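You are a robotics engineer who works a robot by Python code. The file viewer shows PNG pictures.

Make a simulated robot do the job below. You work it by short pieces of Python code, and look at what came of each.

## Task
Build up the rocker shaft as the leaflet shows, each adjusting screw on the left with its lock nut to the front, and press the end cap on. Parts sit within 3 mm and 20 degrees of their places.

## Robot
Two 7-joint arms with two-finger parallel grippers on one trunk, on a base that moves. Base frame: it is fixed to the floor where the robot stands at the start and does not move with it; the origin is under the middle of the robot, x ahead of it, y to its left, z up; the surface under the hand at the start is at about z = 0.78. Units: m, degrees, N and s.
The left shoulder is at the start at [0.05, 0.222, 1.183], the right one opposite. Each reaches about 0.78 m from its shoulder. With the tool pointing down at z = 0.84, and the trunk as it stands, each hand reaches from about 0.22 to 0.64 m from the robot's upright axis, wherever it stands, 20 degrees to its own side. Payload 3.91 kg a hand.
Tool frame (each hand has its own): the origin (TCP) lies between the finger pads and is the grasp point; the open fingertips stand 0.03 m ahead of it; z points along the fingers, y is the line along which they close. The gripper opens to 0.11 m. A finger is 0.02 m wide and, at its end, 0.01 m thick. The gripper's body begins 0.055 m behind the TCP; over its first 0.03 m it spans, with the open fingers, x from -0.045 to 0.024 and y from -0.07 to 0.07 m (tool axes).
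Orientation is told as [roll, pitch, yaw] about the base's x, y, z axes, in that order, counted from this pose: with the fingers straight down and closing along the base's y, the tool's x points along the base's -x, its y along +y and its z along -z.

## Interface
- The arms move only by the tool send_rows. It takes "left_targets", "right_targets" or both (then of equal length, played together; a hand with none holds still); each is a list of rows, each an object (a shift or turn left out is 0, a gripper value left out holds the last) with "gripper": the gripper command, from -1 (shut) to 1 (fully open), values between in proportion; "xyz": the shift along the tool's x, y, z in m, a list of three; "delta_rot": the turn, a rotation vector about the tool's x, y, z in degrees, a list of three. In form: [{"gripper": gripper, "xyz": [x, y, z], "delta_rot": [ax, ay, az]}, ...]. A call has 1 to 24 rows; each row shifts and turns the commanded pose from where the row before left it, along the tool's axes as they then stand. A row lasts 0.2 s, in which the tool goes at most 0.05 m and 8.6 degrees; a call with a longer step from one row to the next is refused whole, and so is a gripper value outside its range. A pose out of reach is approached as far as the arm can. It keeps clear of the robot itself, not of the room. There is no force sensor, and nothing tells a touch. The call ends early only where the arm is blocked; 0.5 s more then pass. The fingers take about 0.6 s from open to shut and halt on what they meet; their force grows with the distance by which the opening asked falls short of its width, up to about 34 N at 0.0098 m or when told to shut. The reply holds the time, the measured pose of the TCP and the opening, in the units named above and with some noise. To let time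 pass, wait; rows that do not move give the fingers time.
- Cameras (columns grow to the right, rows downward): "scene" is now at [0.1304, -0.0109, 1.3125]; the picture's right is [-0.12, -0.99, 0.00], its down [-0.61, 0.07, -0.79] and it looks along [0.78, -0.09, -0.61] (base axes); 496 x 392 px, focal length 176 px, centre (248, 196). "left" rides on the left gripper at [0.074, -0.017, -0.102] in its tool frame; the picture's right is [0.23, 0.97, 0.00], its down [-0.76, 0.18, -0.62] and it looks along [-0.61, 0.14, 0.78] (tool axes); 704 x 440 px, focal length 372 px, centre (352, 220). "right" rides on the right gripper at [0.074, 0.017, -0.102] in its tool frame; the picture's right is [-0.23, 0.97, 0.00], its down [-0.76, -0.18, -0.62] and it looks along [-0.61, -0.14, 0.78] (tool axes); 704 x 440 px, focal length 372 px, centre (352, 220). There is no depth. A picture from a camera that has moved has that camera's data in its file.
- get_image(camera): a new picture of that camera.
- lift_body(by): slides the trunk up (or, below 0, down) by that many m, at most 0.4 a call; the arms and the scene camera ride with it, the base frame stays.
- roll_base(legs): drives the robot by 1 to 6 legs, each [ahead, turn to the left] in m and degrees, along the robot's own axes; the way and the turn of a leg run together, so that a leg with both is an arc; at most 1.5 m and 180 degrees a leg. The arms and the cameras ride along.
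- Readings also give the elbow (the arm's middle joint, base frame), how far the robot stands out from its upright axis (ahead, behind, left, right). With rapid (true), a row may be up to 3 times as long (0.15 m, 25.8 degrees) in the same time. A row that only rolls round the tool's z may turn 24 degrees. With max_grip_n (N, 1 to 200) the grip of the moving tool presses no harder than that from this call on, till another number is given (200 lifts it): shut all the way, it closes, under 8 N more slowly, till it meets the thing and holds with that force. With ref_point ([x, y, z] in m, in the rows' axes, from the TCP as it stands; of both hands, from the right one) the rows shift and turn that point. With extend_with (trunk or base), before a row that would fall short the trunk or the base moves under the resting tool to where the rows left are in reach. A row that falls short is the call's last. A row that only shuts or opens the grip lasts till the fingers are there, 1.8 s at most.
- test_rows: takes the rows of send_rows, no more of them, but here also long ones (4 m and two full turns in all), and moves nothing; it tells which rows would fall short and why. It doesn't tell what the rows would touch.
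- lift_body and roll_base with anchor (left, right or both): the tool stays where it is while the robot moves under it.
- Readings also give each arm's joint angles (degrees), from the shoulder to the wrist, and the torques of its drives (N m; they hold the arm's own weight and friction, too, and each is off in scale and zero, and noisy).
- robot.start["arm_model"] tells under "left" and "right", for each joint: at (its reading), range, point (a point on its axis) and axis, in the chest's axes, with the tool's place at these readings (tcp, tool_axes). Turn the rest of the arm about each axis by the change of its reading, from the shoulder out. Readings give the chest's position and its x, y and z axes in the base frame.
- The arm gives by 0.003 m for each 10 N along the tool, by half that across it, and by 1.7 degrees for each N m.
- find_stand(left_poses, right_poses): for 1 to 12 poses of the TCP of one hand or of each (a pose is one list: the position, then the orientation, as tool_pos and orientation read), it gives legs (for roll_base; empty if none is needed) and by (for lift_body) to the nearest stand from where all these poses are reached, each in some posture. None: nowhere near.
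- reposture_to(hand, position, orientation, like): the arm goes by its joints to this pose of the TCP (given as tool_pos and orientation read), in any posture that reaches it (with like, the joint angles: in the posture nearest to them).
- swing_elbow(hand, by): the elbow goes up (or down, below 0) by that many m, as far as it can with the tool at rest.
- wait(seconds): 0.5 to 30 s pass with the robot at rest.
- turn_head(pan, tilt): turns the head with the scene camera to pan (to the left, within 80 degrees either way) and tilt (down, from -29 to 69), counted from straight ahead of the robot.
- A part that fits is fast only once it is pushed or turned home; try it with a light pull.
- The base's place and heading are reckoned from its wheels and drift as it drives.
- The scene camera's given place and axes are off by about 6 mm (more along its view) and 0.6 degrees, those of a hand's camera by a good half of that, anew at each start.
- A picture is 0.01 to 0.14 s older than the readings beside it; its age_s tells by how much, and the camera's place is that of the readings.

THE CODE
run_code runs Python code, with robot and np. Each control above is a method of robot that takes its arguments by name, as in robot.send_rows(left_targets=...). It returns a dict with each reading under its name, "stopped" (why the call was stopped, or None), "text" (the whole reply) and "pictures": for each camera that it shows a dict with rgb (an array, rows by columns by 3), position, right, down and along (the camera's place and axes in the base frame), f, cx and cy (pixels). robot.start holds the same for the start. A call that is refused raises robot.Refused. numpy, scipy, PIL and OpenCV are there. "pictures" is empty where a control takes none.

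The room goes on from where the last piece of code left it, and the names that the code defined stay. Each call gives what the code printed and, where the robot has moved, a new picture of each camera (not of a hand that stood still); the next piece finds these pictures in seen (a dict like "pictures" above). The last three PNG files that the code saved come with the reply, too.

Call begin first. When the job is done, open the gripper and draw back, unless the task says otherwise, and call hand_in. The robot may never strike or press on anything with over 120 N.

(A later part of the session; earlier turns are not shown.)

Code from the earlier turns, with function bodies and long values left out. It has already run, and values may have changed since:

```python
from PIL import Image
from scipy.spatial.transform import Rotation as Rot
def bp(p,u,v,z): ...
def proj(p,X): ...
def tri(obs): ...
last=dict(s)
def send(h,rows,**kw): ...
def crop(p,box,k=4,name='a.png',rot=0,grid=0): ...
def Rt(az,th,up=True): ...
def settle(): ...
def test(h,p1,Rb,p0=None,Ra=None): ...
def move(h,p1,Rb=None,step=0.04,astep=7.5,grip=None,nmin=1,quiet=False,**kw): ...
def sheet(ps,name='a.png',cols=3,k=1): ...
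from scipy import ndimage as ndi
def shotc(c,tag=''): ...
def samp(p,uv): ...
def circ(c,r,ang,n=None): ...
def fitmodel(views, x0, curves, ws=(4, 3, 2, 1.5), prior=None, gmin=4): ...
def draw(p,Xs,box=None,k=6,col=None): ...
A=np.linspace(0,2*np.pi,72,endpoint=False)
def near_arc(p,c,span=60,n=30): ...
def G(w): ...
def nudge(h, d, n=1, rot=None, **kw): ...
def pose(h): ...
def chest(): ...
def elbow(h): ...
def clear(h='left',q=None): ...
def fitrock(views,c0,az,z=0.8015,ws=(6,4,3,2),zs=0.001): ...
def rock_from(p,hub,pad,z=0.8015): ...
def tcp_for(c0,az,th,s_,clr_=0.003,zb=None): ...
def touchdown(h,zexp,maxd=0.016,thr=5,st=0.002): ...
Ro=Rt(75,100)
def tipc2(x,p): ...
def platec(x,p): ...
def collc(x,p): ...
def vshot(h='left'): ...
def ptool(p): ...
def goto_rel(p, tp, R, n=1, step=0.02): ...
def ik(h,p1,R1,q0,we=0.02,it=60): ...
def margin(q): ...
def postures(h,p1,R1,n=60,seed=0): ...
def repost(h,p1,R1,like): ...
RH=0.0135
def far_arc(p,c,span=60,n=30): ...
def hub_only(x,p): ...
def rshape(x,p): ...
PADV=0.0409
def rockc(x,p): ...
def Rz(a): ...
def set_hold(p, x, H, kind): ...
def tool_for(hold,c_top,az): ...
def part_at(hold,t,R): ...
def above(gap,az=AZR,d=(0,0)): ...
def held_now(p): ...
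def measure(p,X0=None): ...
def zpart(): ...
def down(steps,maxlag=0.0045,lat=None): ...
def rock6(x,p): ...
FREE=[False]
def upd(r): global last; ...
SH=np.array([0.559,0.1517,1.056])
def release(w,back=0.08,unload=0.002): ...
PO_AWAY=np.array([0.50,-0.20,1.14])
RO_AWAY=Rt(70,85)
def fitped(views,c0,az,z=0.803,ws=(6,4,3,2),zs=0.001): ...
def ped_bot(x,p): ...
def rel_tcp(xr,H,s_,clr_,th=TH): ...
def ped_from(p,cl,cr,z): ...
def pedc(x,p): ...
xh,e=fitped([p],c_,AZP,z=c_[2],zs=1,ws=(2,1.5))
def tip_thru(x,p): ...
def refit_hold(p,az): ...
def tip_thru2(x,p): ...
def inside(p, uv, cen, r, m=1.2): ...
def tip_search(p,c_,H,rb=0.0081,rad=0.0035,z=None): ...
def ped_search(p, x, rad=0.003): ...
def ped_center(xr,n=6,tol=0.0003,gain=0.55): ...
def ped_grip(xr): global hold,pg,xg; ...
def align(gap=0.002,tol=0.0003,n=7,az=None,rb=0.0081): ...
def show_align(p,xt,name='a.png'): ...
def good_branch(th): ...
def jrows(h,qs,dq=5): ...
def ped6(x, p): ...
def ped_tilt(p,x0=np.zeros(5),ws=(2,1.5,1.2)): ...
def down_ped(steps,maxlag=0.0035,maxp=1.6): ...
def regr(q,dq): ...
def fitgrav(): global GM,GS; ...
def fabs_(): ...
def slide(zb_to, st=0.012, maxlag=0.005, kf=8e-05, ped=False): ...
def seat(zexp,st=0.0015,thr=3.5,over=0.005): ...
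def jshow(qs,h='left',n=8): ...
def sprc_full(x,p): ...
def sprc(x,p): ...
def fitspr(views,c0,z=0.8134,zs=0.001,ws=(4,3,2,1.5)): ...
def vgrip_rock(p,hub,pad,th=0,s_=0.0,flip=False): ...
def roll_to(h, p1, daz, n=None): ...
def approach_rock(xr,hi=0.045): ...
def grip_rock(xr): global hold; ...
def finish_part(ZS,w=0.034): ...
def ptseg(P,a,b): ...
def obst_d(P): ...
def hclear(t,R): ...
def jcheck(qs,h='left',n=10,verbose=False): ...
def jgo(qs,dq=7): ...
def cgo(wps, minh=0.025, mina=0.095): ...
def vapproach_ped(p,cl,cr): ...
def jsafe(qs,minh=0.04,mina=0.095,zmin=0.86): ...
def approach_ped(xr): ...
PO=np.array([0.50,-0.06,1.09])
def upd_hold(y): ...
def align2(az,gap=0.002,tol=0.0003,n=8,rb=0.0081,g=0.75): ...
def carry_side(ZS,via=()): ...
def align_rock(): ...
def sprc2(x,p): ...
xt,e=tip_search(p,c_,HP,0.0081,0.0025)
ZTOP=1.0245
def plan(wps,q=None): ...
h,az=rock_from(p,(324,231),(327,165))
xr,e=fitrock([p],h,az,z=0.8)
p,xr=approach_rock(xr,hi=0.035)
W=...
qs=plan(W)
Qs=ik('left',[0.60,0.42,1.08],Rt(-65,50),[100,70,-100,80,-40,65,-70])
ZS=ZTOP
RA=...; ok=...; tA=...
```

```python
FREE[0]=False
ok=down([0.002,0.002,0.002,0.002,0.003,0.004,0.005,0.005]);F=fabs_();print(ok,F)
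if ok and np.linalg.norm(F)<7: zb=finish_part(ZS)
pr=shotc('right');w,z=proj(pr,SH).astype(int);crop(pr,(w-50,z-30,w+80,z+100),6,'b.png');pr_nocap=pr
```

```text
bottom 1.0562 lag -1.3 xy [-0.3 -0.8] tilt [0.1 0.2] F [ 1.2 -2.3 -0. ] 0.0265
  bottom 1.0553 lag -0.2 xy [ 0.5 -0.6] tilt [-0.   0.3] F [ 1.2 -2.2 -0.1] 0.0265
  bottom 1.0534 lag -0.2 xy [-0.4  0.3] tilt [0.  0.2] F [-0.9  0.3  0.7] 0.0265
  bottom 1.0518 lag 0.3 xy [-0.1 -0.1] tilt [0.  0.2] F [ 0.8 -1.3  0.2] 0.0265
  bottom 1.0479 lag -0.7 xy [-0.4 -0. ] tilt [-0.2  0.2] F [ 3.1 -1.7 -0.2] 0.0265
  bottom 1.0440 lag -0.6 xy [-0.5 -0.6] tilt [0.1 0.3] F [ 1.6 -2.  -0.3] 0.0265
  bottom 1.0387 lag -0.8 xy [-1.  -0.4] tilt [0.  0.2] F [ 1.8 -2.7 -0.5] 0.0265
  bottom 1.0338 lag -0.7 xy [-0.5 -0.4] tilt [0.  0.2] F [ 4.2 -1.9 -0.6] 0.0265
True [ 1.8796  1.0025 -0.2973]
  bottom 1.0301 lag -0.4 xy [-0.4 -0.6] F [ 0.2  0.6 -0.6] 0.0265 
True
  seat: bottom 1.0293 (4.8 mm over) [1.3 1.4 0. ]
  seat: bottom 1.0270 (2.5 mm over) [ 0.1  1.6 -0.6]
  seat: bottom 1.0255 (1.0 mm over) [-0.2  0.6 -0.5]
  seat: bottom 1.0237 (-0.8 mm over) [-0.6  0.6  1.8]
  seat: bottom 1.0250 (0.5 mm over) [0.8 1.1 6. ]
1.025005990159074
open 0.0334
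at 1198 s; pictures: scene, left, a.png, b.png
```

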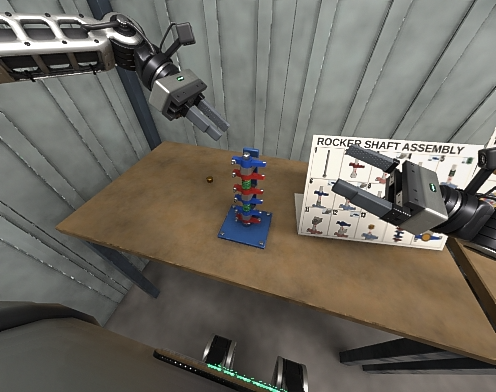

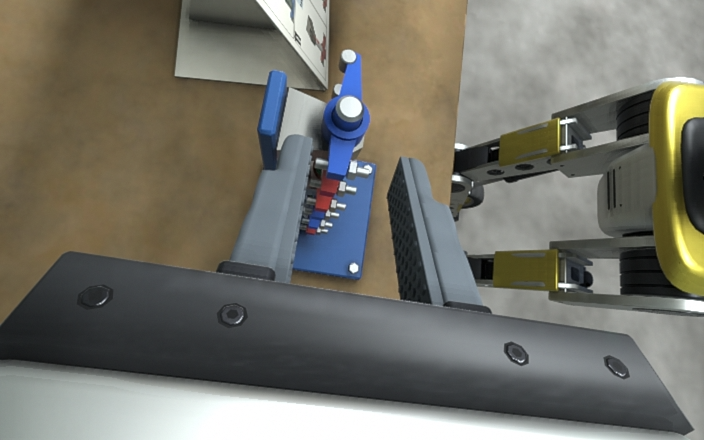

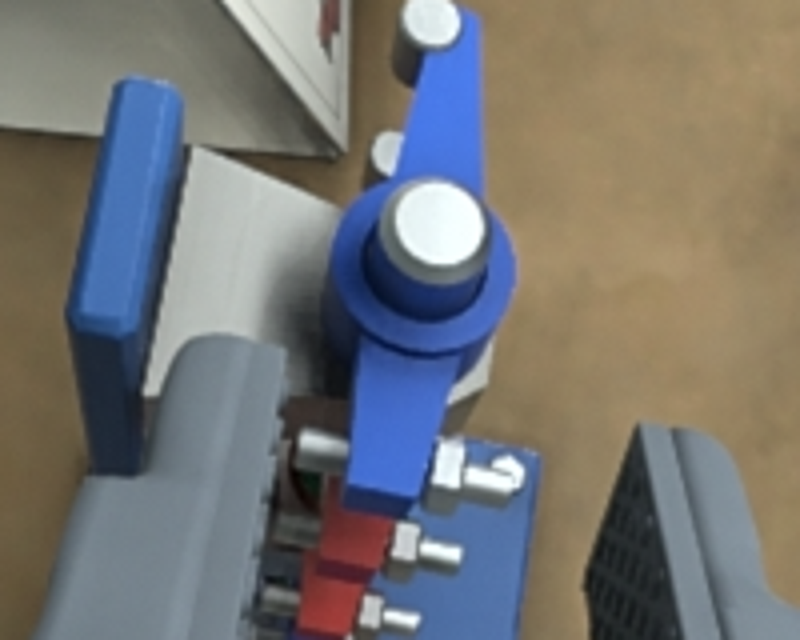

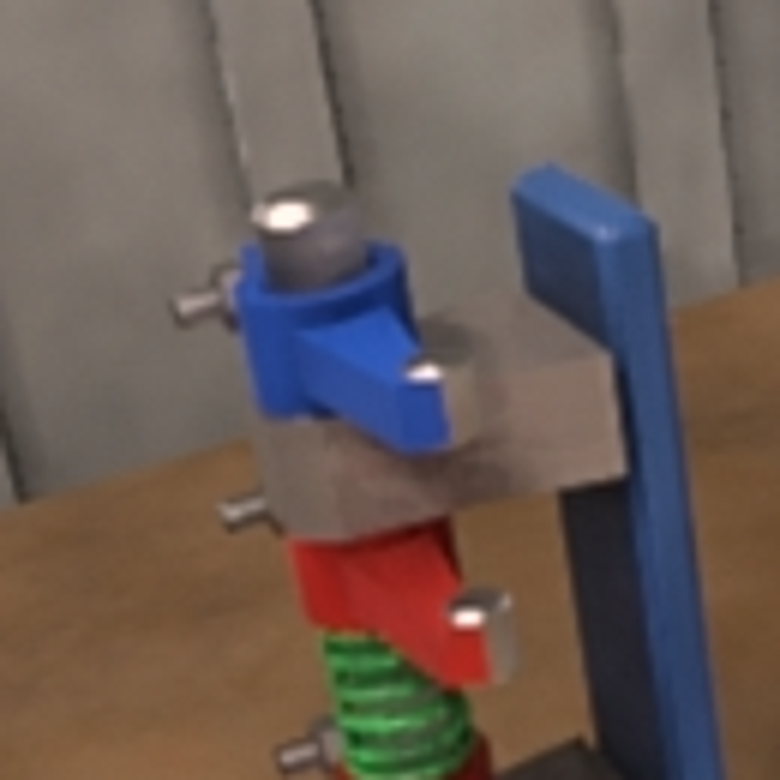

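```python
ZTOP=1.0423
print(chest()[0])
for dzc in (0,0.085):
  for az in (-90,-45,0,45,90,180):
    t=np.array([SH[0],SH[1],1.085-dzc]);ps=postures('left',t,Rt(az,0),16)
    print('trunk up',dzc,'az',az,[(round(m[0]),m[1].astype(int).tolist()) for m in ps[:2]])
for dzc in (0,0.06,0.12,0.18):
    for az in (-90,0):
        ps=postures('left',[0.737,0.368,0.817+dzc],Rt(az,0),16);print('cap, trunk down',dzc,az,[(round(m[0]),m[1].astype(int).tolist()) for m in ps[:2]])
```

```text
[0.1095 0.0342 1.1476]
trunk up 0 az -90 [(12, [102, 29, -82, 92, 101, -103, 153]), (0, [89, 26, -65, 92, -90, 115, -26])]
trunk up 0 az -45 [(10, [101, 29, -81, 92, 100, -104, -162]), (4, [143, 13, -143, 92, -33, 67, -6])]
trunk up 0 az 0 [(15, [105, 30, -86, 92, 104, -100, -118]), (5, [95, 28, -72, 92, 95, -110, -116])]
trunk up 0 az 45 [(13, [138, 18, -134, 92, -43, 72, 91]), (0, [89, 26, -65, 92, 90, -115, -71])]
trunk up 0 az 90 [(28, [128, 25, -119, 92, -56, 81, 144]), (0, [89, 26, -65, 92, 90, -115, -26])]
trunk up 0 az 180 [(21, [133, 22, -126, 92, -50, 76, -130]), (0, [89, 26, -65, 92, -90, 115, -116])]
trunk up 0.085 az -90 [(19, [102, 31, -97, 96, 100, -88, 153]), (0, [72, 25, -58, 96, -105, 115, -28])]
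trunk up 0.085 az -45 [(10, [100, 31, -96, 96, 99, -89, -162]), (1, [126, 22, -130, 96, 123, -65, -171])]
trunk up 0.085 az 0 [(17, [90, 31, -82, 96, 91, -98, -116]), (15, [88, 31, -79, 96, 89, -100, -116])]
trunk up 0.085 az 45 [(7, [132, 15, -140, 97, -46, 58, 93]), (5, [77, 28, -65, 96, 81, -110, -72])]
trunk up 0.085 az 90 [(12, [128, 19, -135, 97, -53, 62, 142]), (2, [74, 26, -60, 97, 77, -113, -27])]
trunk up 0.085 az 180 [(15, [126, 21, -132, 97, -56, 64, -126]), (3, [75, 27, -62, 97, -102, 112, -117])]
cap, trunk down 0 -90 []
cap, trunk down 0 0 []
cap, trunk down 0.06 -90 []
cap, trunk down 0.06 0 []
cap, trunk down 0.12 -90 []
cap, trunk down 0.12 0 []
cap, trunk down 0.18 -90 []
cap, trunk down 0.18 0 []
at 1198 s; pictures: none, as the robot has not moved
```

```python
xc=np.array([0.7368,0.3681,0.799]);AZC=-40
tp,Rg=tcp_for(xc,AZC,50,0.007,0.003)
ok=cgo([([0.60,0.37,1.05],Rt(-70,50))],minh=0.02)
send('left',[{'gripper':G(0.048)}])
ok=ok and cgo([(tp+[-0.04,0.035,0.04],Rg)])
p1=vshot()
move('left',tp+[0,0,0.035],Rg)
p2=vshot()
print(test('left',tp,Rg))
ims=[]
for q_ in (p1,p2):
    u,v=proj(q_,xc-[0,0,0.008]).astype(int);ims.append(crop(q_,(u-40,v-40,u+40,v+40),8,None,grid=10))
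sheet(ims,'a.png',2)
```

```text
[0.601 0.369 1.053] [117.8, 68.8, -122.8, 82.1, -31.5, 64.8, -74.7] (0.139, 'stack') (0.36, 'fore', 'plateL') 0.0334
[0.686 0.413 0.851] [84.2, 57.0, -119.0, 64.1, -12.8, 30.8, -86.5] (0.188, 'stack') (0.337, 'fore', 'plateL') 0.0473
left at [0.7238 0.3784 0.8506] err mm [-0.8 -0.   1.7] deg [0.08 0.19 0.06] open 0.0473 q [83.6, 48.2, -118.9, 57.2, -12.9, 30.5, -82.1]
every row is in reach
at 1205 s; pictures: scene, left, a.png
```

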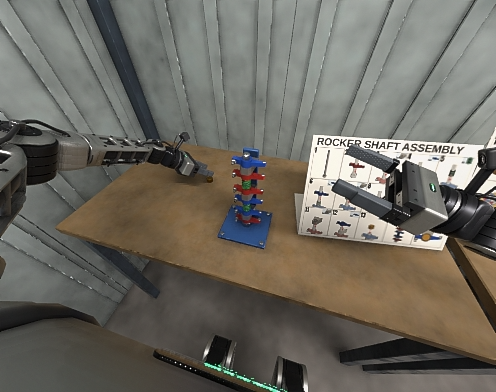

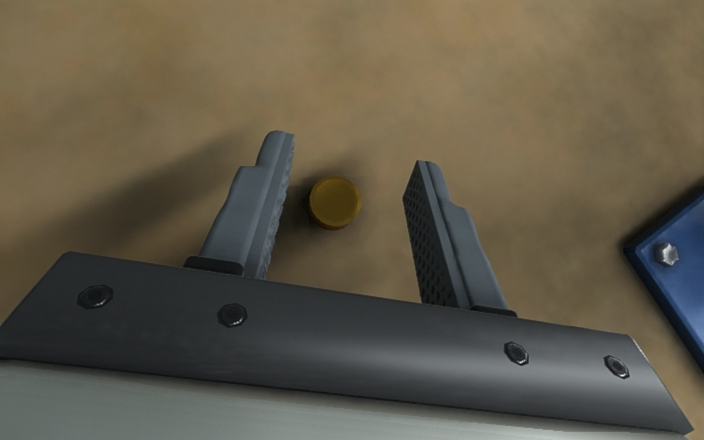

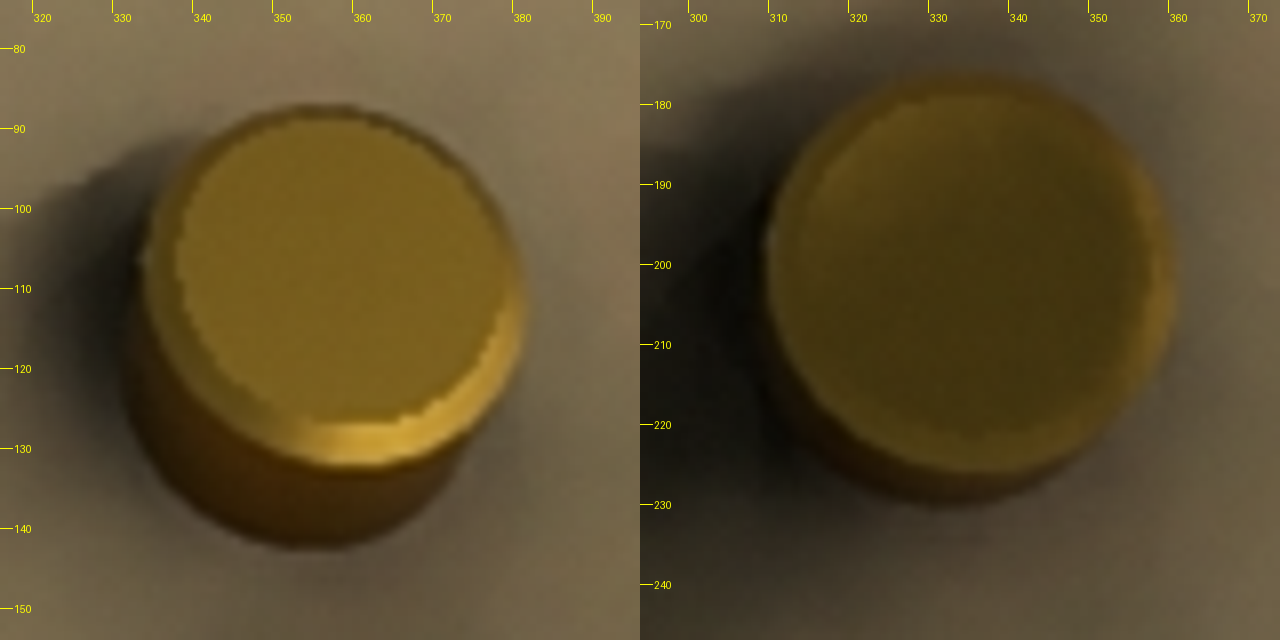

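```python
def capc_full(x,p):
    c0=np.array(x[:3]);na=near_arc(p,c0,65);c1=c0-[0,0,x[4]-x[3]];cb=np.array([x[0],x[1],x[5]])
    return [(circ(c0,x[3],A),circ(c0,0.02,A)),(circ(c1,x[4],A),circ(c1,0.02,A)),(circ(cb,x[4],na),circ(cb,0.02,na))]
X=tri([(p1,358.5,108),(p2,335.7,200)]);print(X);X=X[0]
xf,e=fitmodel([p1,p2],[*X,0.0102,0.0118,X[2]-0.016],capc_full,ws=(2,1.5,1.2),gmin=2);print(xf,e)
x1,e=fitmodel([p1],xf,capc_full,ws=(1.5,1.2),gmin=2,prior=lambda y:np.array([(y[5]-0.782)*1e4]));print(x1,e)
sheet([draw(q_,[k[0] for k in capc_full(xf,q_)]) for q_ in (p1,p2)],'a.png',2)
```

```text
(array([0.7398, 0.3653, 0.7911]), [array([-0.6, -0.1]), array([0.6, 0.1])])
[0.74   0.3647 0.7904 0.0113 0.0113 0.772 ] 0.0837380791628784
[0.736  0.3696 0.8016 0.0106 0.0106 0.782 ] 0.05832342114706553
at 1205 s; pictures: a.png
```

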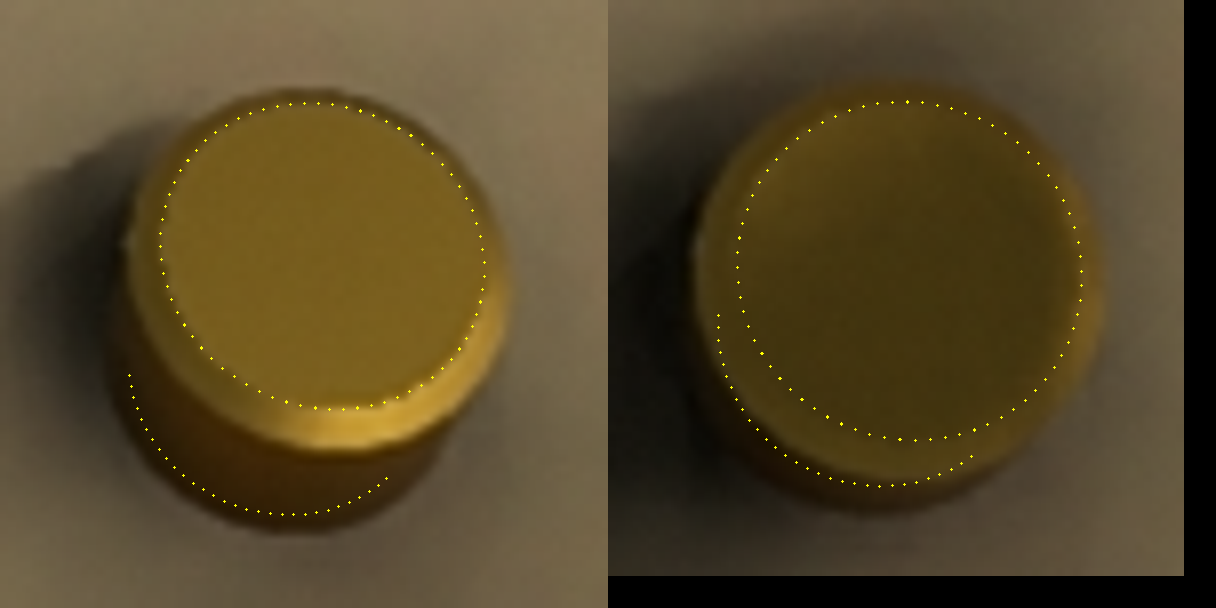

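```python
ims=[]
for q_,uv in ((p1,(358.5,108)),(p2,(335.7,200))):
    X=bp(q_,*uv,0.800)
    x1,e=fitmodel([q_],[*X,0.0107,0.0126,0.782],capc_full,ws=(1.5,1.2,1.2),gmin=2,prior=lambda y:np.array([(y[5]-0.782)*1e4]));print(x1,e)
    ims.append(draw(q_,[k[0] for k in capc_full(x1,q_)]))
sheet(ims,'a.png',2)
```

```text
[0.7372 0.3681 0.7984 0.0108 0.0128 0.782 ] 0.11771704360851126
[0.7389 0.3671 0.7987 0.0109 0.0129 0.782 ] 0.05922134726043599
at 1205 s; pictures: a.png
```

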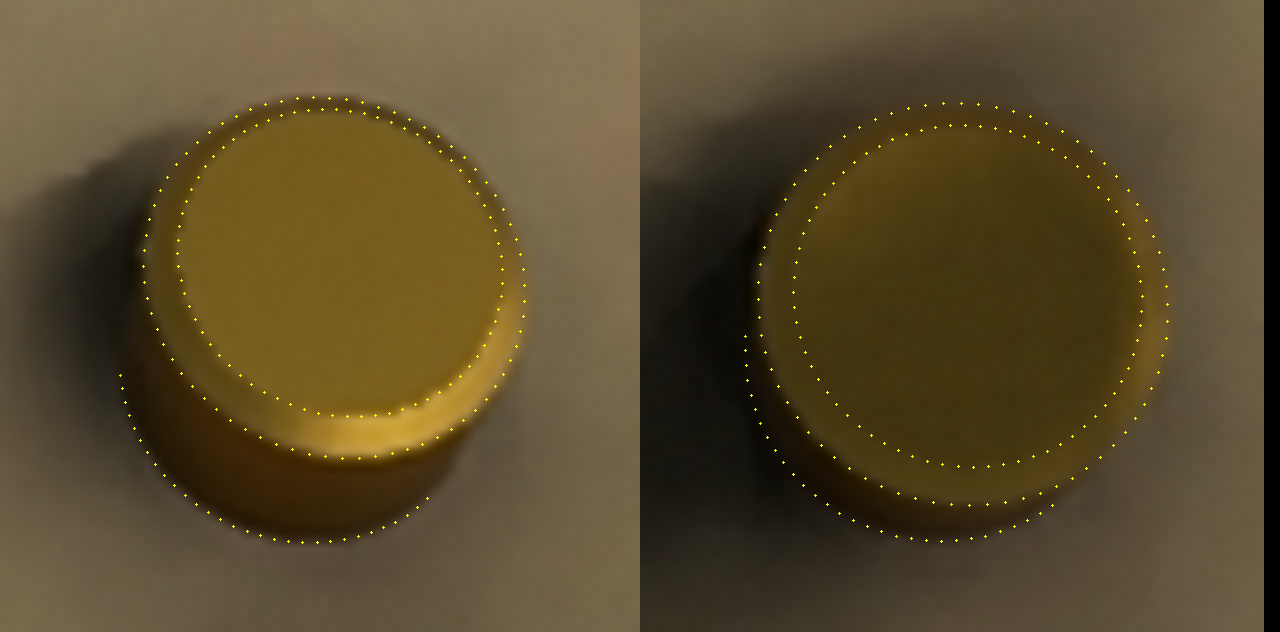

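```python
CRT,CRO,HC=0.0108,0.0128,0.0165
def capc(x,p):
    c0=np.array(x[:3]);na=near_arc(p,c0,50);c1=c0-[0,0,CRO-CRT];cb=c0-[0,0,HC]
    return [(circ(c0,CRT,A),circ(c0,0.02,A)),(circ(c1,CRO,A),circ(c1,0.02,A)),(circ(cb,CRO,na),circ(cb,0.02,na))]
def fitcap(p,c0,z=0.7985,zs=0.002,rad=0.003):
    # coarse search on the edge strength, then a fine fit
    I=ndi.gaussian_filter(np.sqrt(p['rgb'].astype(np.float32)),(0.7,0.7,0));q={'rgb':I}
    def sc_(x):
        tot=0
        for X,Xo in capc([x[0],x[1],z],p):
            n=(Xo-X);n/=np.linalg.norm(n,axis=1)[:,None]
            tot+=np.sqrt(np.linalg.norm(samp(q,proj(p,X+0.0004*n)[None])[0]-samp(q,proj(p,X-0.0004*n)[None])[0],axis=1)).sum()
        return tot
    g=np.arange(-rad,rad+1e-9,0.0004);b=max(((sc_(np.array(c0[:2])+[a,b_]),np.array(c0[:2])+[a,b_]) for a in g for b_ in g),key=lambda t:t[0])[1]
    return fitmodel([p],[*b,z],capc,ws=(1.5,1.2),gmin=2,prior=lambda y:np.array([(y[2]-z)/zs*3]))
xr,e=fitcap(p2,[0.738,0.3675]);p=p2;print(xr,e)
for dz in (0.012,0):
    tp,Rg=tcp_for(xr,AZC,50,0.007,0.003);goto_rel(p,tp+[0,0,dz],Rg,3)
    p=vshot();xr,e=fitcap(p,xr);print(xr,e)
tp,Rg=tcp_for(xr,AZC,50,0.007,0.003);d=tp-ptool(p)[0];print('to go',Rg.T@d*1000)
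draw(p,[k[0] for k in capc(xr,p)]).save('a.png')
```

```text
[0.7387 0.3674 0.8002] 0.05798359751327897
[0.7382 0.3666 0.7994] 0.09341605388829952
[0.7381 0.3665 0.8   ] 0.13684856553011515
to go [ 0.3391  0.451  -0.6104]
at 1208 s; pictures: scene, left, a.png
```

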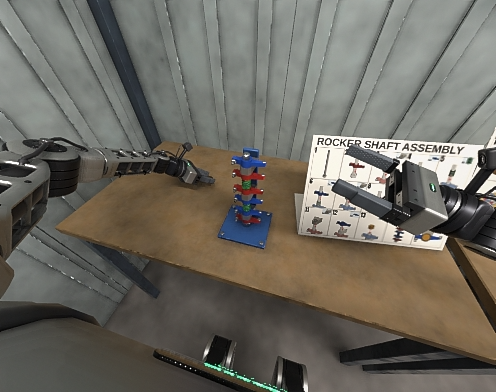

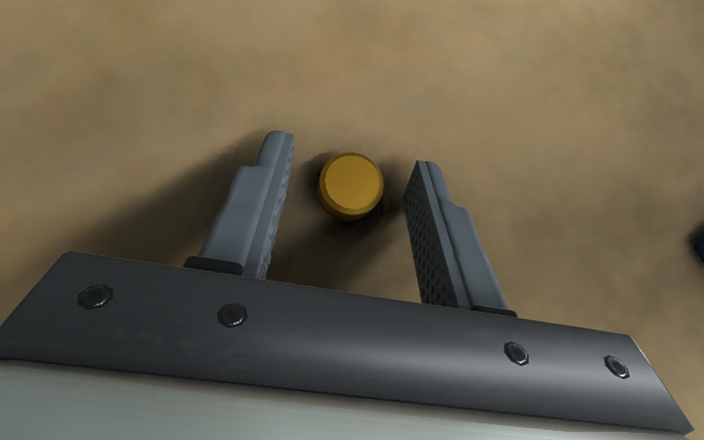

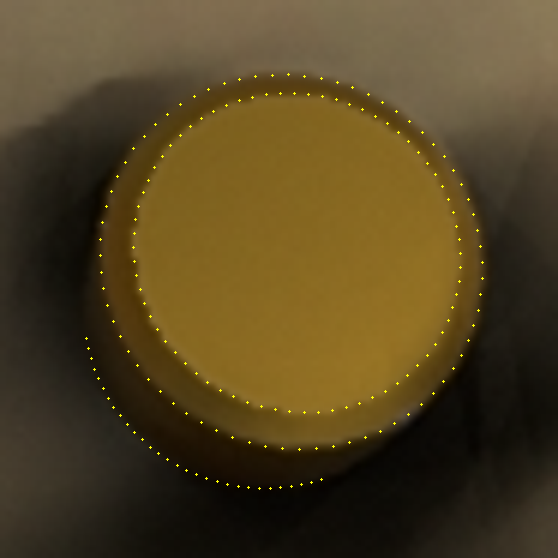

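```python
FREE[0]=False
send('left',[{'gripper':G(0.033)}]);send('left',[{'gripper':-1}],max_grip_n=15)
pg=vshot();xg,e=fitcap(pg,xr,rad=0.0016);print(last['left_opening'],xg,e);zg=ptool(pg)[0][2]
hold=set_hold(pg,[*xg,AZC/1000],HC,'cap');print(hold['t'])
nudge('left',[0,0,0.02],3);FREE[0]=True;nudge('left',[0,0,0.06],2)
W=[([0.62,0.36,1.0],Rt(-70,50)),([0.52,0.27,1.12],Rt(-85,80)),([0.50,0.18,1.135],Rt(-90,120))]
qs=plan(W);jcheck(qs)
```

```text
0.0251 [0.7388 0.3673 0.8   ] 0.0745074442109853
[-0.0001 -0.0004  0.0207]
[ 111.   64. -126.   78.  -25.   58.  -83.] [0.62 0.36 1.  ] hand (0.13, 'stack') arm (0.304, 'fore', 'plateL') zmin 0.905 elbow [0.29 0.52 1.19]
[ 114.   77. -117.  102.   -5.   62.  -90.] [0.52 0.27 1.12] hand (0.068, 'stack') arm (0.318, 'fore', 'plateL') zmin 1.010 elbow [0.23 0.55 1.18]
[  89.   64. -110.  109.   40.   66. -133.] [0.5   0.18  1.135] hand (0.03, 'stack') arm (0.2, 'fore', 'plateL') zmin 1.121 elbow [0.3  0.52 1.14]
at 1212 s; pictures: scene, left
```

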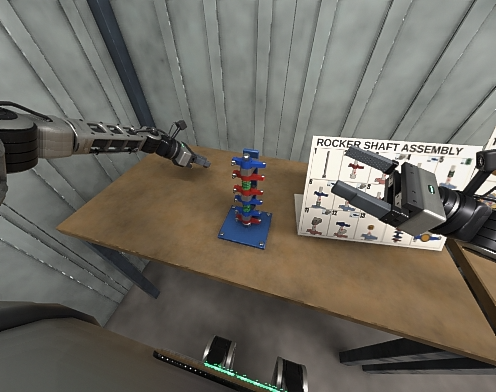

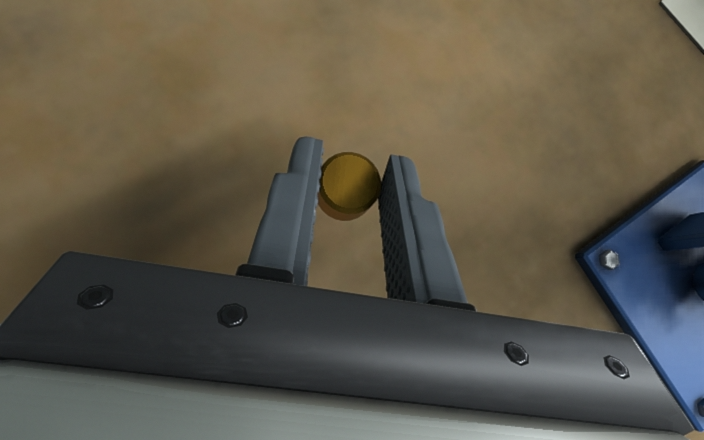

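```python
ok=cgo([([0.62,0.36,1.0],Rt(-70,50)),([0.52,0.30,1.09],Rt(-85,80)),([0.50,0.26,1.115],Rt(-90,118))],minh=0.04)
settle();pr=shotc('right');c_,Rp_=part_at(hold,*pose('left'));w,z=proj(pr,c_-0.008*Rp_[:,2]).astype(int);print(w,z,pr['position'],c_)
crop(pr,(w-35,max(0,z-35),w+35,z+35),10,'a.png',grid=10)
```

```text
[0.621 0.357 1.001] [109.6, 64.1, -124.2, 78.3, -26.2, 58.8, -82.7] (0.127, 'stack') (0.334, 'fore', 'plateL') 0.0251
[0.521 0.298 1.09 ] [104.8, 78.8, -112.4, 97.4, -5.8, 67.3, -94.6] (0.084, 'stack') (0.336, 'fore', 'plateL') 0.0251
[0.501 0.259 1.114] [84.3, 72.1, -107.8, 100.5, 31.5, 77.6, -124.1] (0.084, 'stack') (0.274, 'fore', 'plateL') 0.0251
285 67 [ 0.4863 -0.1757  1.1459] [0.5011 0.2406 1.123 ]
at 1218 s; pictures: scene, left, a.png
```

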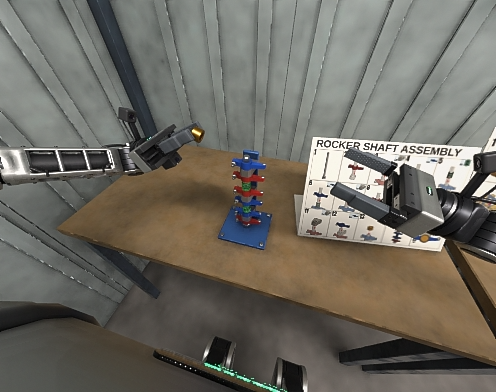

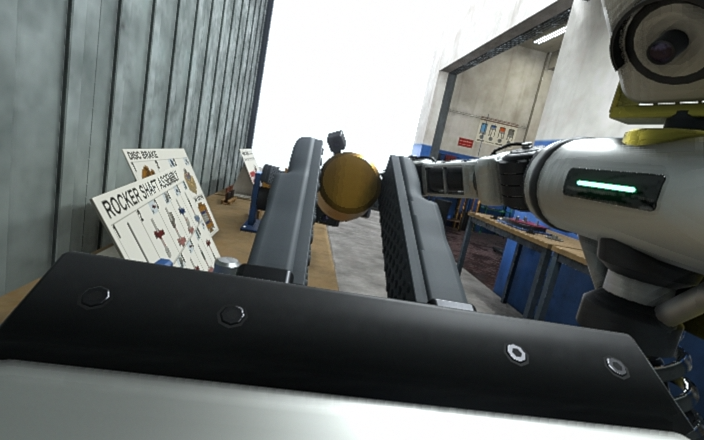

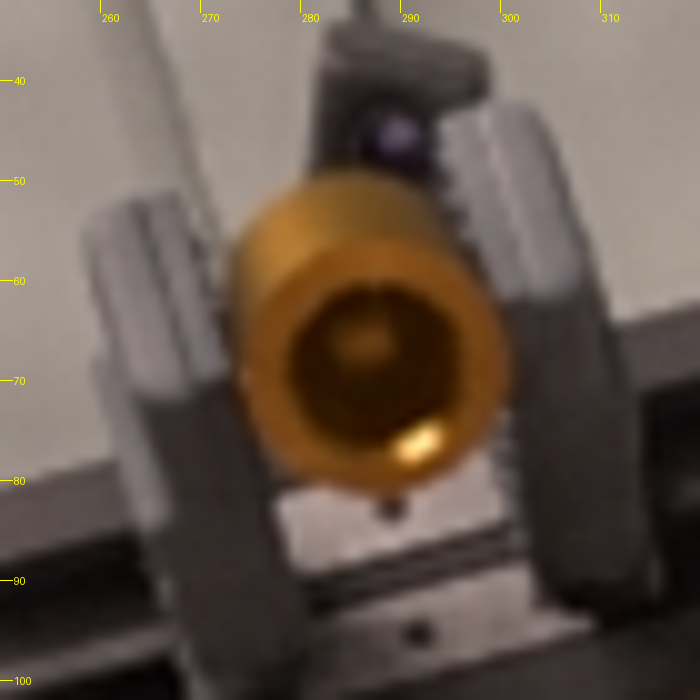

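```python
tP,RP=tool_for(hold,[0.60,0.38,0.80],-50)
ok=cgo([([0.53,0.33,1.06],Rt(-80,75)),([0.58,0.39,0.94],Rt(-55,50)),(tP+[0,0,0.03],RP)],minh=0.04)
p=vshot();c_,_=held_now(p);x2,e=fitcap(p,c_,z=c_[2],rad=0.0016);print('hold check',(x2-c_)*1000,e)
if ok:
    goto_rel(p,tP+[0,0,0.006],RP,3)
    FREE[0]=False
    td=touchdown('left',zg);print(td,zg)
    if td:
        nudge('left',[0,0,0.0025]);send('left',[{'gripper':G(0.048)}])
        p=vshot();xr,e=fitcap(p,[0.60,0.38],z=0.7995);print(xr,e)
        nudge('left',[0,0,0.02],2);nudge('left',[0,0,0.05],2);FREE[0]=True
```

```text
[0.529 0.33  1.064] [98.9, 81.1, -107.6, 94.4, -12.2, 66.5, -93.7] (0.104, 'stack') (0.36, 'fore', 'plateL') 0.0251
[0.578 0.389 0.938] [94.4, 79.2, -113.2, 92.8, -38.7, 42.5, -73.1] (0.154, 'stack') (0.354, 'fore', 'plateL') 0.0251
[0.59  0.393 0.844] [78.1, 71.5, -112.0, 84.3, -24.8, 30.2, -89.1] (0.157, 'stack') (0.346, 'fore', 'plateL') 0.0251
hold check [ 0.0172 -0.0089 -0.1152] 0.12439836949841498
  z 0.8166 lag -1.2 [ 0.1  0.  -0.3]
  z 0.8148 lag -1.0 [ 0.8 -0.3 -0.2]
  z 0.8120 lag -1.8 [-0.4 -0.   0.9]
  z 0.8124 lag 0.6 [-1.2  0.2  3.8]
  z 0.8133 lag 3.5 [-2.   0.3  7.6]
True 0.8133791931234328
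[0.6011 0.3799 0.7993] 0.1342067403636788
at 1231 s; pictures: scene, left
```

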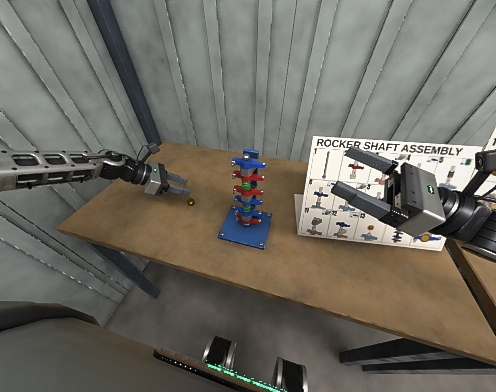

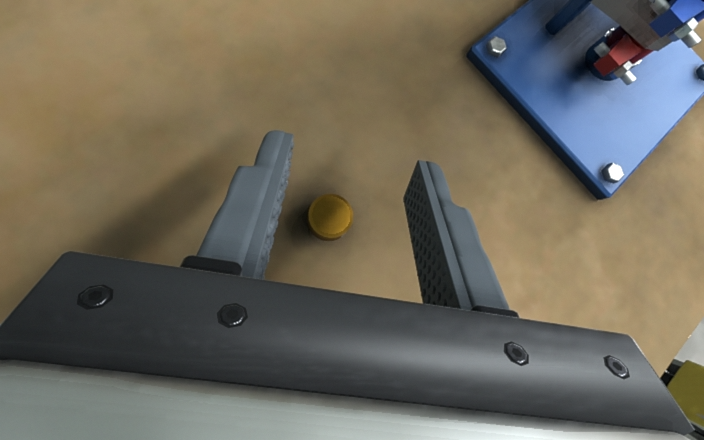

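```python
ok=cgo([([0.60,0.385,0.89],Rt(-30,20)),([0.601,0.38,0.855],Rt(0,0))])
p=vshot();xr,e=fitcap(p,xr,z=0.7995,rad=0.004);print(xr,e)
for dz in (0.014,0):
    tp,Rg=tcp_for(xr,0,0,0.0,0.0025);goto_rel(p,tp+[0,0,dz],Rg,3)
    p=vshot();xr,e=fitcap(p,xr,z=0.7995);print(xr,e)
tp,Rg=tcp_for(xr,0,0,0.0,0.0025);t,R=ptool(p);d=tp-t;print('to go',Rg.T@d*1000,'rot',np.degrees(Rot.from_matrix(R@Rg.T).as_rotvec()),fabs_())
draw(p,[k[0] for k in capc(xr,p)]).save('a.png')
qs=plan([([0.60,0.38,0.95],Rt(0,0)),([0.58,0.30,1.12],Rt(0,0)),([SH[0],SH[1],1.125],Rt(0,0)),([SH[0],SH[1],1.075],Rt(0,0))]);jcheck(qs)
```

```text
[0.601 0.383 0.892] [103.5, 63.5, -123.4, 93.8, -83.0, 48.5, -4.9] (0.131, 'stack') (0.253, 'fore', 'plateL') 0.0483
[0.6   0.38  0.854] [99.3, 48.7, -126.2, 80.3, -77.6, 62.6, 25.8] (0.12, 'stack') (0.209, 'fore', 'plateL') 0.0483
[0.6014 0.3798 0.7994] 0.1069995751856749
[0.6021 0.38   0.7991] 0.0954726192685161
[0.602  0.3804 0.7995] 0.1352082455877647
to go [-0.3274  0.2786  1.3728] rot [-0.073  -0.3547  0.3368] [-2.0448  0.0515  1.1543]
[ 109.   52. -121.   84.  -77.   76.   26.] [0.6  0.38 0.95] hand (0.12, 'stack') arm (0.209, 'fore', 'plateL') zmin 0.831 elbow [0.34 0.49 1.21]
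[ 126.   44. -113.   86.  -65.   95.   37.] [0.58 0.3  1.12] hand (0.082, 'stack') arm (0.227, 'fore', 'plateL') zmin 0.967 elbow [0.34 0.46 1.28]
[ 125.   27. -109.   88.  -59.   90.   55.] [0.559 0.152 1.125] hand (0.026, 'shaft') arm (0.255, 'fore', 'shaft') zmin 1.122 elbow [0.38 0.38 1.3 ]
[ 121.   28. -111.   93.  -63.   84.   57.] [0.559 0.152 1.075] hand (-0.004, 'stack') arm (0.205, 'fore', 'shaft') zmin 1.075 elbow [0.39 0.38 1.29]
at 1239 s; pictures: scene, left, a.png
```

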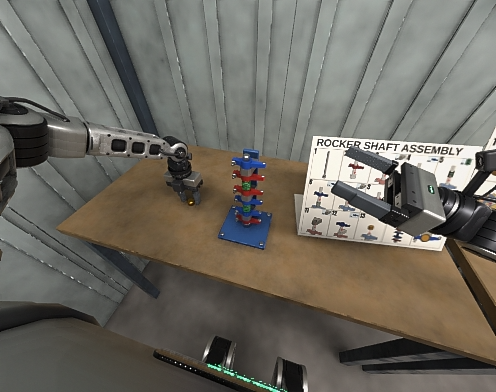

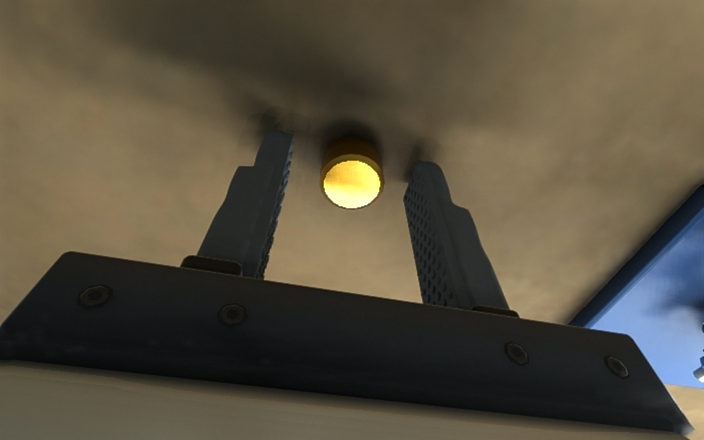

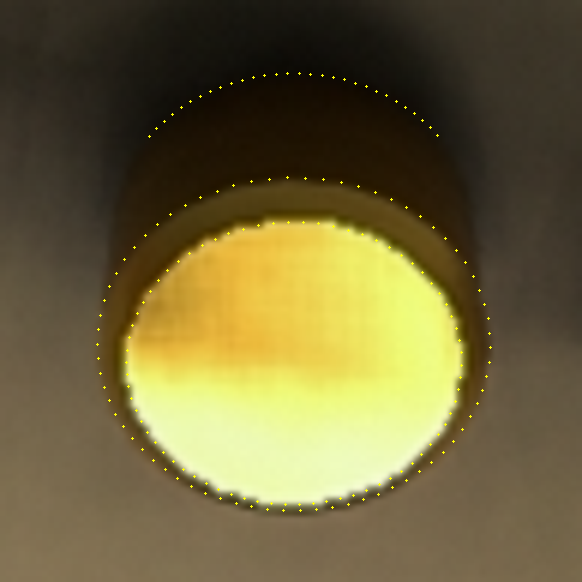

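```python
goto_rel(p,tp,Rg,2)
p=vshot();xr,e=fitcap(p,xr,z=0.7995);t,R=ptool(p);print(xr,e,'tips over cap bottom mm',(t[2]-0.03-(xr[2]-HC))*1000,'lat',(R.T@(xr-t))*1000,fabs_())
FREE[0]=False
send('left',[{'gripper':G(0.032)}]);send('left',[{'gripper':-1}],max_grip_n=12);send('left',[{'gripper':-1}]*2,max_grip_n=34)
pg=vshot();xg,e=fitcap(pg,xr,z=xr[2],rad=0.0016,zs=0.003);print(last['left_opening'],xg,e)
hold=set_hold(pg,[*xg,0],HC,'cap');print(hold)
nudge('left',[0,0,0.02],3);FREE[0]=True
tA,RA=above(0.03,0);print(tA)
ok=cgo([([0.60,0.38,0.95],RA),([0.58,0.30,1.125],RA),(tA+[0,0,0.004],RA)],minh=0.015)
p=vshot();c_,Rp_=held_now(p);x2,e=fitcap(p,c_,z=c_[2],rad=0.0012,zs=0.003);print('hold check',(x2-c_)*1000,e,c_-SH)
u,v=proj(p,c_).astype(int);pr=shotc('right');w,z=proj(pr,SH).astype(int)
sheet([draw(p,[k[0] for k in capc(x2,p)]+[circ(SH,0.0059,A),circ(SH-[0,0,0.0018],0.00775,A)],(u-50,v-90,u+60,v+40),6),crop(pr,(w-50,z-80,w+60,z+50),6,None)],'a.png',2)
```

```text
[0.6023 0.379  0.7997] 0.12980163449150764 tips over cap bottom mm 2.8377617162048674 lat [-0.4197  0.546  16.3422] [-2.0323  0.1759  1.0919]
0.0247 [0.6033 0.3805 0.7996] 0.09429042735096126
{'t': array([-0.0002, -0.0005,  0.0161]), 'R': array([[ 1.    , -0.0038, -0.0038],
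       [-0.0039, -0.9999, -0.0015],
       [-0.0039,  0.0015, -1.    ]]), 'H': 0.0165, 'kind': 'cap'}
[0.5593 0.1511 1.1186]
[0.603 0.379 0.95 ] [107.4, 52.1, -118.5, 83.4, -77.5, 77.2, 26.0] (0.119, 'stack') (0.226, 'fore', 'plateL') 0.0247
[0.578 0.298 1.127] [124.6, 44.5, -109.7, 85.8, -66.5, 97.4, 36.7] (0.086, 'stack') (0.295, 'fore', 'shaft') 0.0247
[0.559 0.151 1.123] [123.0, 27.1, -105.9, 88.1, -60.5, 91.5, 56.0] (0.031, 'shaft') (0.252, 'fore', 'shaft') 0.0247
hold check [0.1894 0.0161 0.251 ] 0.07903238461839224 [ 0.0002 -0.001   0.0504]
at 1250 s; pictures: scene, left, a.png
```

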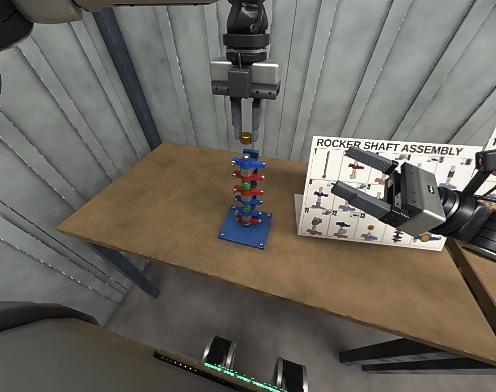

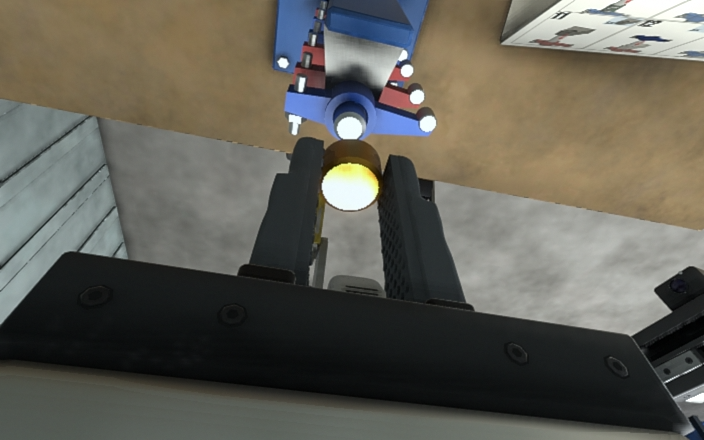

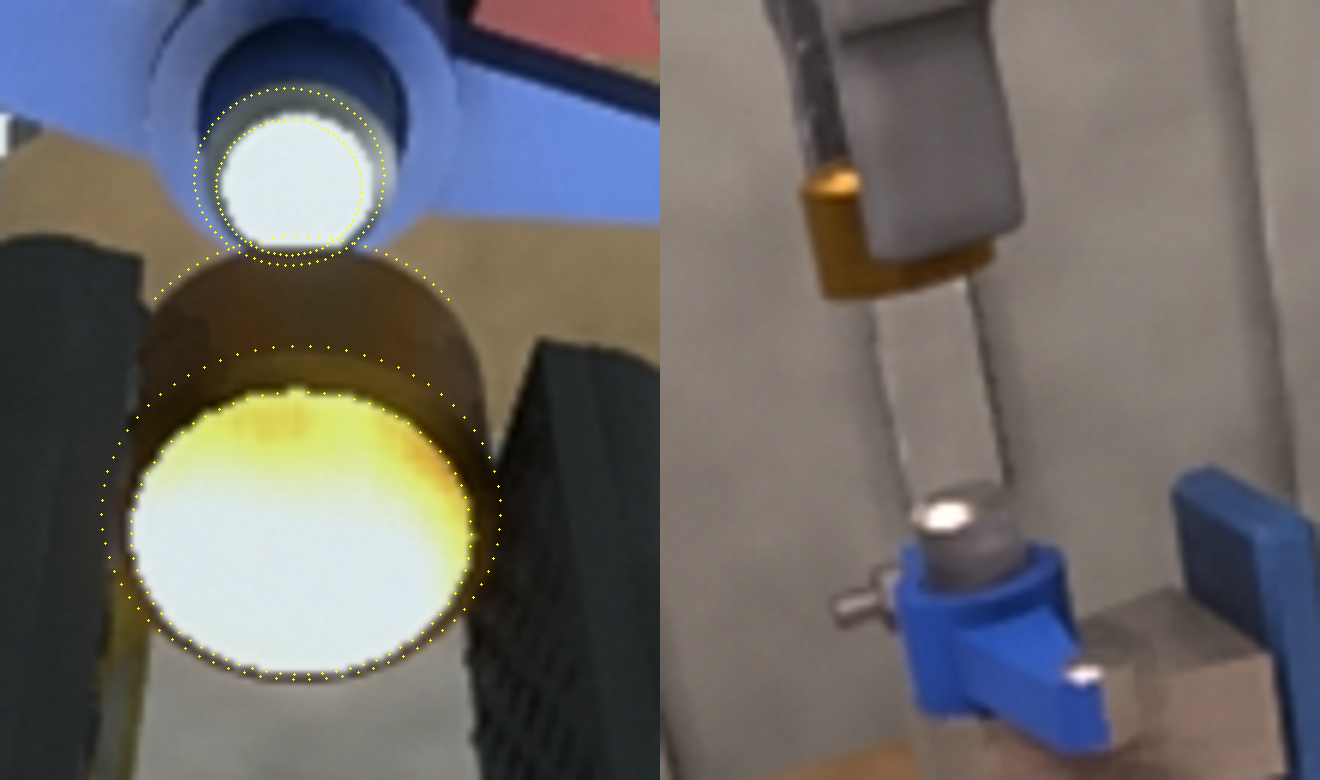

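```python
hold['t']=hold['t']+np.array([0.0001,0,0])
def topc(x,p,vis=None):
    c0=np.array(x[:3]);out=[]
    cc_,_=held_now(p)
    def keep(X):
        u=proj(p,X);m=np.ones(len(X),bool)
        for dz in np.linspace(0.002,HC,5): m&=~inside(p,u,cc_-[0,0,dz],CRO+0.0012,0)
        return m
    for r,dz,ang in((0.0059,0,A),(0.00775,0.0018,near_arc(p,c0,80))):
        X=circ(c0-[0,0,dz],r,ang);m=keep(circ(np.array([*X0T[:2],c0[2]-dz]),r,ang))
        if m.sum()>3: out.append((X[m],circ(c0-[0,0,dz],0.02,ang)[m]))
    return out
X0T=SH.copy()
xt,e=fitmodel([p],SH,topc,ws=(2.5,1.5,1.2),prior=lambda y:np.array([(y[2]-SH[2])*1e4]));print('tip',xt,e,'d',(xt-held_now(p)[0])[:2]*1000)
def hubp(x,p):
    c0=np.array(x[:3]);a=np.radians(x[3]*1000);b=a+np.radians(6.3);v=c0+PADV*np.array([np.cos(b),np.sin(b),0])-[0,0,0.0035];na=near_arc(p,c0,50)
    return [(circ(c0,RH,na),circ(c0,0.02,na)),(circ(v,0.0048,A[::2]),circ(v,0.02,A[::2]))]
xh,e=fitmodel([p],[xt[0],xt[1],1.0425,-0.0898],lambda x,p:hubp(x,p)+[(circ(np.array(x[:3]),0.0089,near_arc(p,np.array(x[:3]),70)),circ(np.array(x[:3]),0.02,near_arc(p,np.array(x[:3]),70)))],ws=(3,2,1.5),prior=lambda y:np.array([(y[2]-1.0425)*1e4]));print('hub',xh,e,(xh[:2]-xt[:2])*1000)
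u,v=proj(p,xt).astype(int)
draw(p,[k[0] for k in topc(xt,p)+hubp(xh,p)],(u-50,v-50,u+100,v+40),7).save('a.png')
```

```text
Traceback (most recent call last):
  File "code209", line 14, in <module>
    xt,e=fitmodel([p],SH,topc,ws=(2.5,1.5,1.2),prior=lambda y:np.array([(y[2]-SH[2])*1e4]));print('tip',xt,e,'d',(xt-held_now(p)[0])[:2]*1000)
         ~~~~~~~~^^^^^^^^^^^^^^^^^^^^^^^^^^^^^^^^^^^^^^^^^^^^^^^^^^^^^^^^^^^^^^^^^^^^^^^^^^
  File "code23", line 34, in fitmodel
    so=least_squares(f,x,x_scale=0.001,loss='cauchy',f_scale=0.35);x=so.x
  File "code23", line 31, in f
    r.append(((proj(p,X)-e)*n).sum(1)*np.clip((g-gmin)/10,0,1))
               ~~~~~~~~~^~
ValueError: operands could not be broadcast together with shapes (50,2) (49,2)
at 1250 s; pictures: none, as the robot has not moved
```

```python
def topc(x,p):
    c0=np.array(x[:3]);out=[]
    cc_,_=held_now(p)
    def keep(X):
        u=proj(p,X);m=np.ones(len(X),bool)
        for dz in np.linspace(0.002,HC,5): m&=~inside(p,u,cc_-[0,0,dz],CRO+0.0012,0)
        return m
    for r,dz,ang in((0.0059,0,A),(0.00775,0.0018,near_arc(p,X0T,80))):
        X=circ(c0-[0,0,dz],r,ang);m=keep(circ(X0T-[0,0,dz],r,ang))
        if m.sum()>3: out.append((X[m],circ(c0-[0,0,dz],0.02,ang)[m]))
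    return out
xt,e=fitmodel([p],SH,topc,ws=(2.5,1.5,1.2),prior=lambda y:np.array([(y[2]-SH[2])*1e4]));print('tip',xt,e,'d',(xt-held_now(p)[0])[:2]*1000)
def hubp(x,p,sp=50):
    c0=np.array(x[:3]);a=np.radians(x[3]*1000);b=a+np.radians(6.3);v=c0+PADV*np.array([np.cos(b),np.sin(b),0])-[0,0,0.0035];na=near_arc(p,c0,sp)
    return [(circ(c0,RH,na),circ(c0,0.02,na)),(circ(v,0.0048,A[::2]),circ(v,0.02,A[::2]))]
xh,e=fitmodel([p],[xt[0],xt[1],1.0425,-0.0898],hubp,ws=(3,2,1.5),prior=lambda y:np.array([(y[2]-1.0425)*1e4]));print('hub',xh,e,(xh[:2]-xt[:2])*1000)
u,v=proj(p,xt).astype(int)
draw(p,[k[0] for k in topc(xt,p)+hubp(xh,p)],(u-50,v-50,u+100,v+40),7).save('a.png')
```

```text
tip [0.5597 0.1511 1.056 ] 0.08840901465347895 d [0.4236 0.4373]
hub [ 0.559   0.1505  1.0425 -0.0903] 0.07677652591801465 [-0.7639 -0.5898]
at 1250 s; pictures: a.png
```

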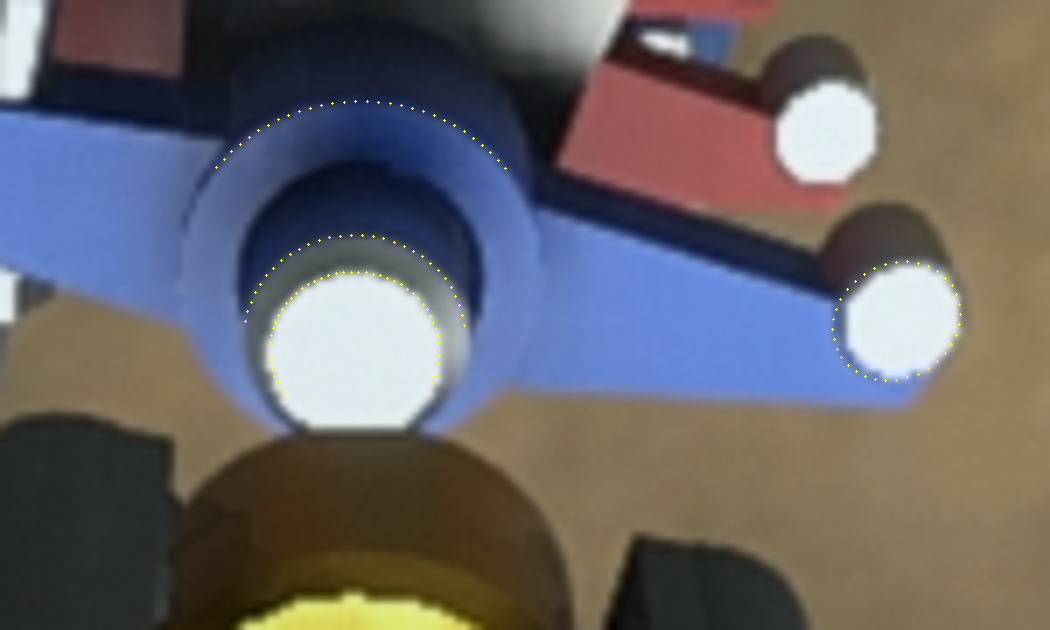

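```python
HOFF=xt[:2]-xh[:2]
def capmeas(p,sp=40):
    c_,Rp_=held_now(p)
    x,e=fitmodel([p],[SH[0]-HOFF[0],SH[1]-HOFF[1],1.0425,-0.0903],lambda x,p:hubp(x,p,sp),ws=(4,3,2,1.5),prior=lambda y:np.array([(y[2]-1.0425)*1e4]))
    d=x[:2]+HOFF-(c_-HC*Rp_[:,2])[:2];gap=c_[2]-HC-SH[2];tilt=np.degrees(Rp_[:2,2])
    print('d mm',np.round(d*1000,2),'gap %.1f'%(gap*1000),'tilt',np.round(tilt,2),'e %.2f az %.1f'%(e,x[3]*1000));return x,d,gap
def capshow(p,x):
    c_,_=held_now(p);u,v=proj(p,c_).astype(int);pr=shotc('right');w,z=proj(pr,SH).astype(int)
    sheet([draw(p,[k[0] for k in hubp(x,p,40)+capc(c_,p)],(u-50,v-80,u+110,v+40),4),crop(pr,(w-35,z-40,w+45,z+40),7,None)],'a.png',2);return pr
x,d,gap=capmeas(p)
for g in (0.015,0.006,0.003):
    c_,Rp_=held_now(p);goto_rel(p,*tool_for(hold,c_+[0.8*d[0],0.8*d[1],g-gap],0),2)
    p=vshot();x,d,gap=capmeas(p)
pr=capshow(p,x)
```

```text
d mm [0.52 0.58] gap 33.9 tilt [0.29 0.38] e 0.06 az -90.3
d mm [-0.77 -0.79] gap 14.8 tilt [-0.   -0.32] e 0.06 az -90.4
d mm [-0.93 -0.67] gap 7.0 tilt [-0.02 -0.41] e 0.13 az -89.8
d mm [1.28 0.32] gap 0.9 tilt [-0.18  0.19] e 0.07 az -89.4
at 1254 s; pictures: scene, left, a.png
```

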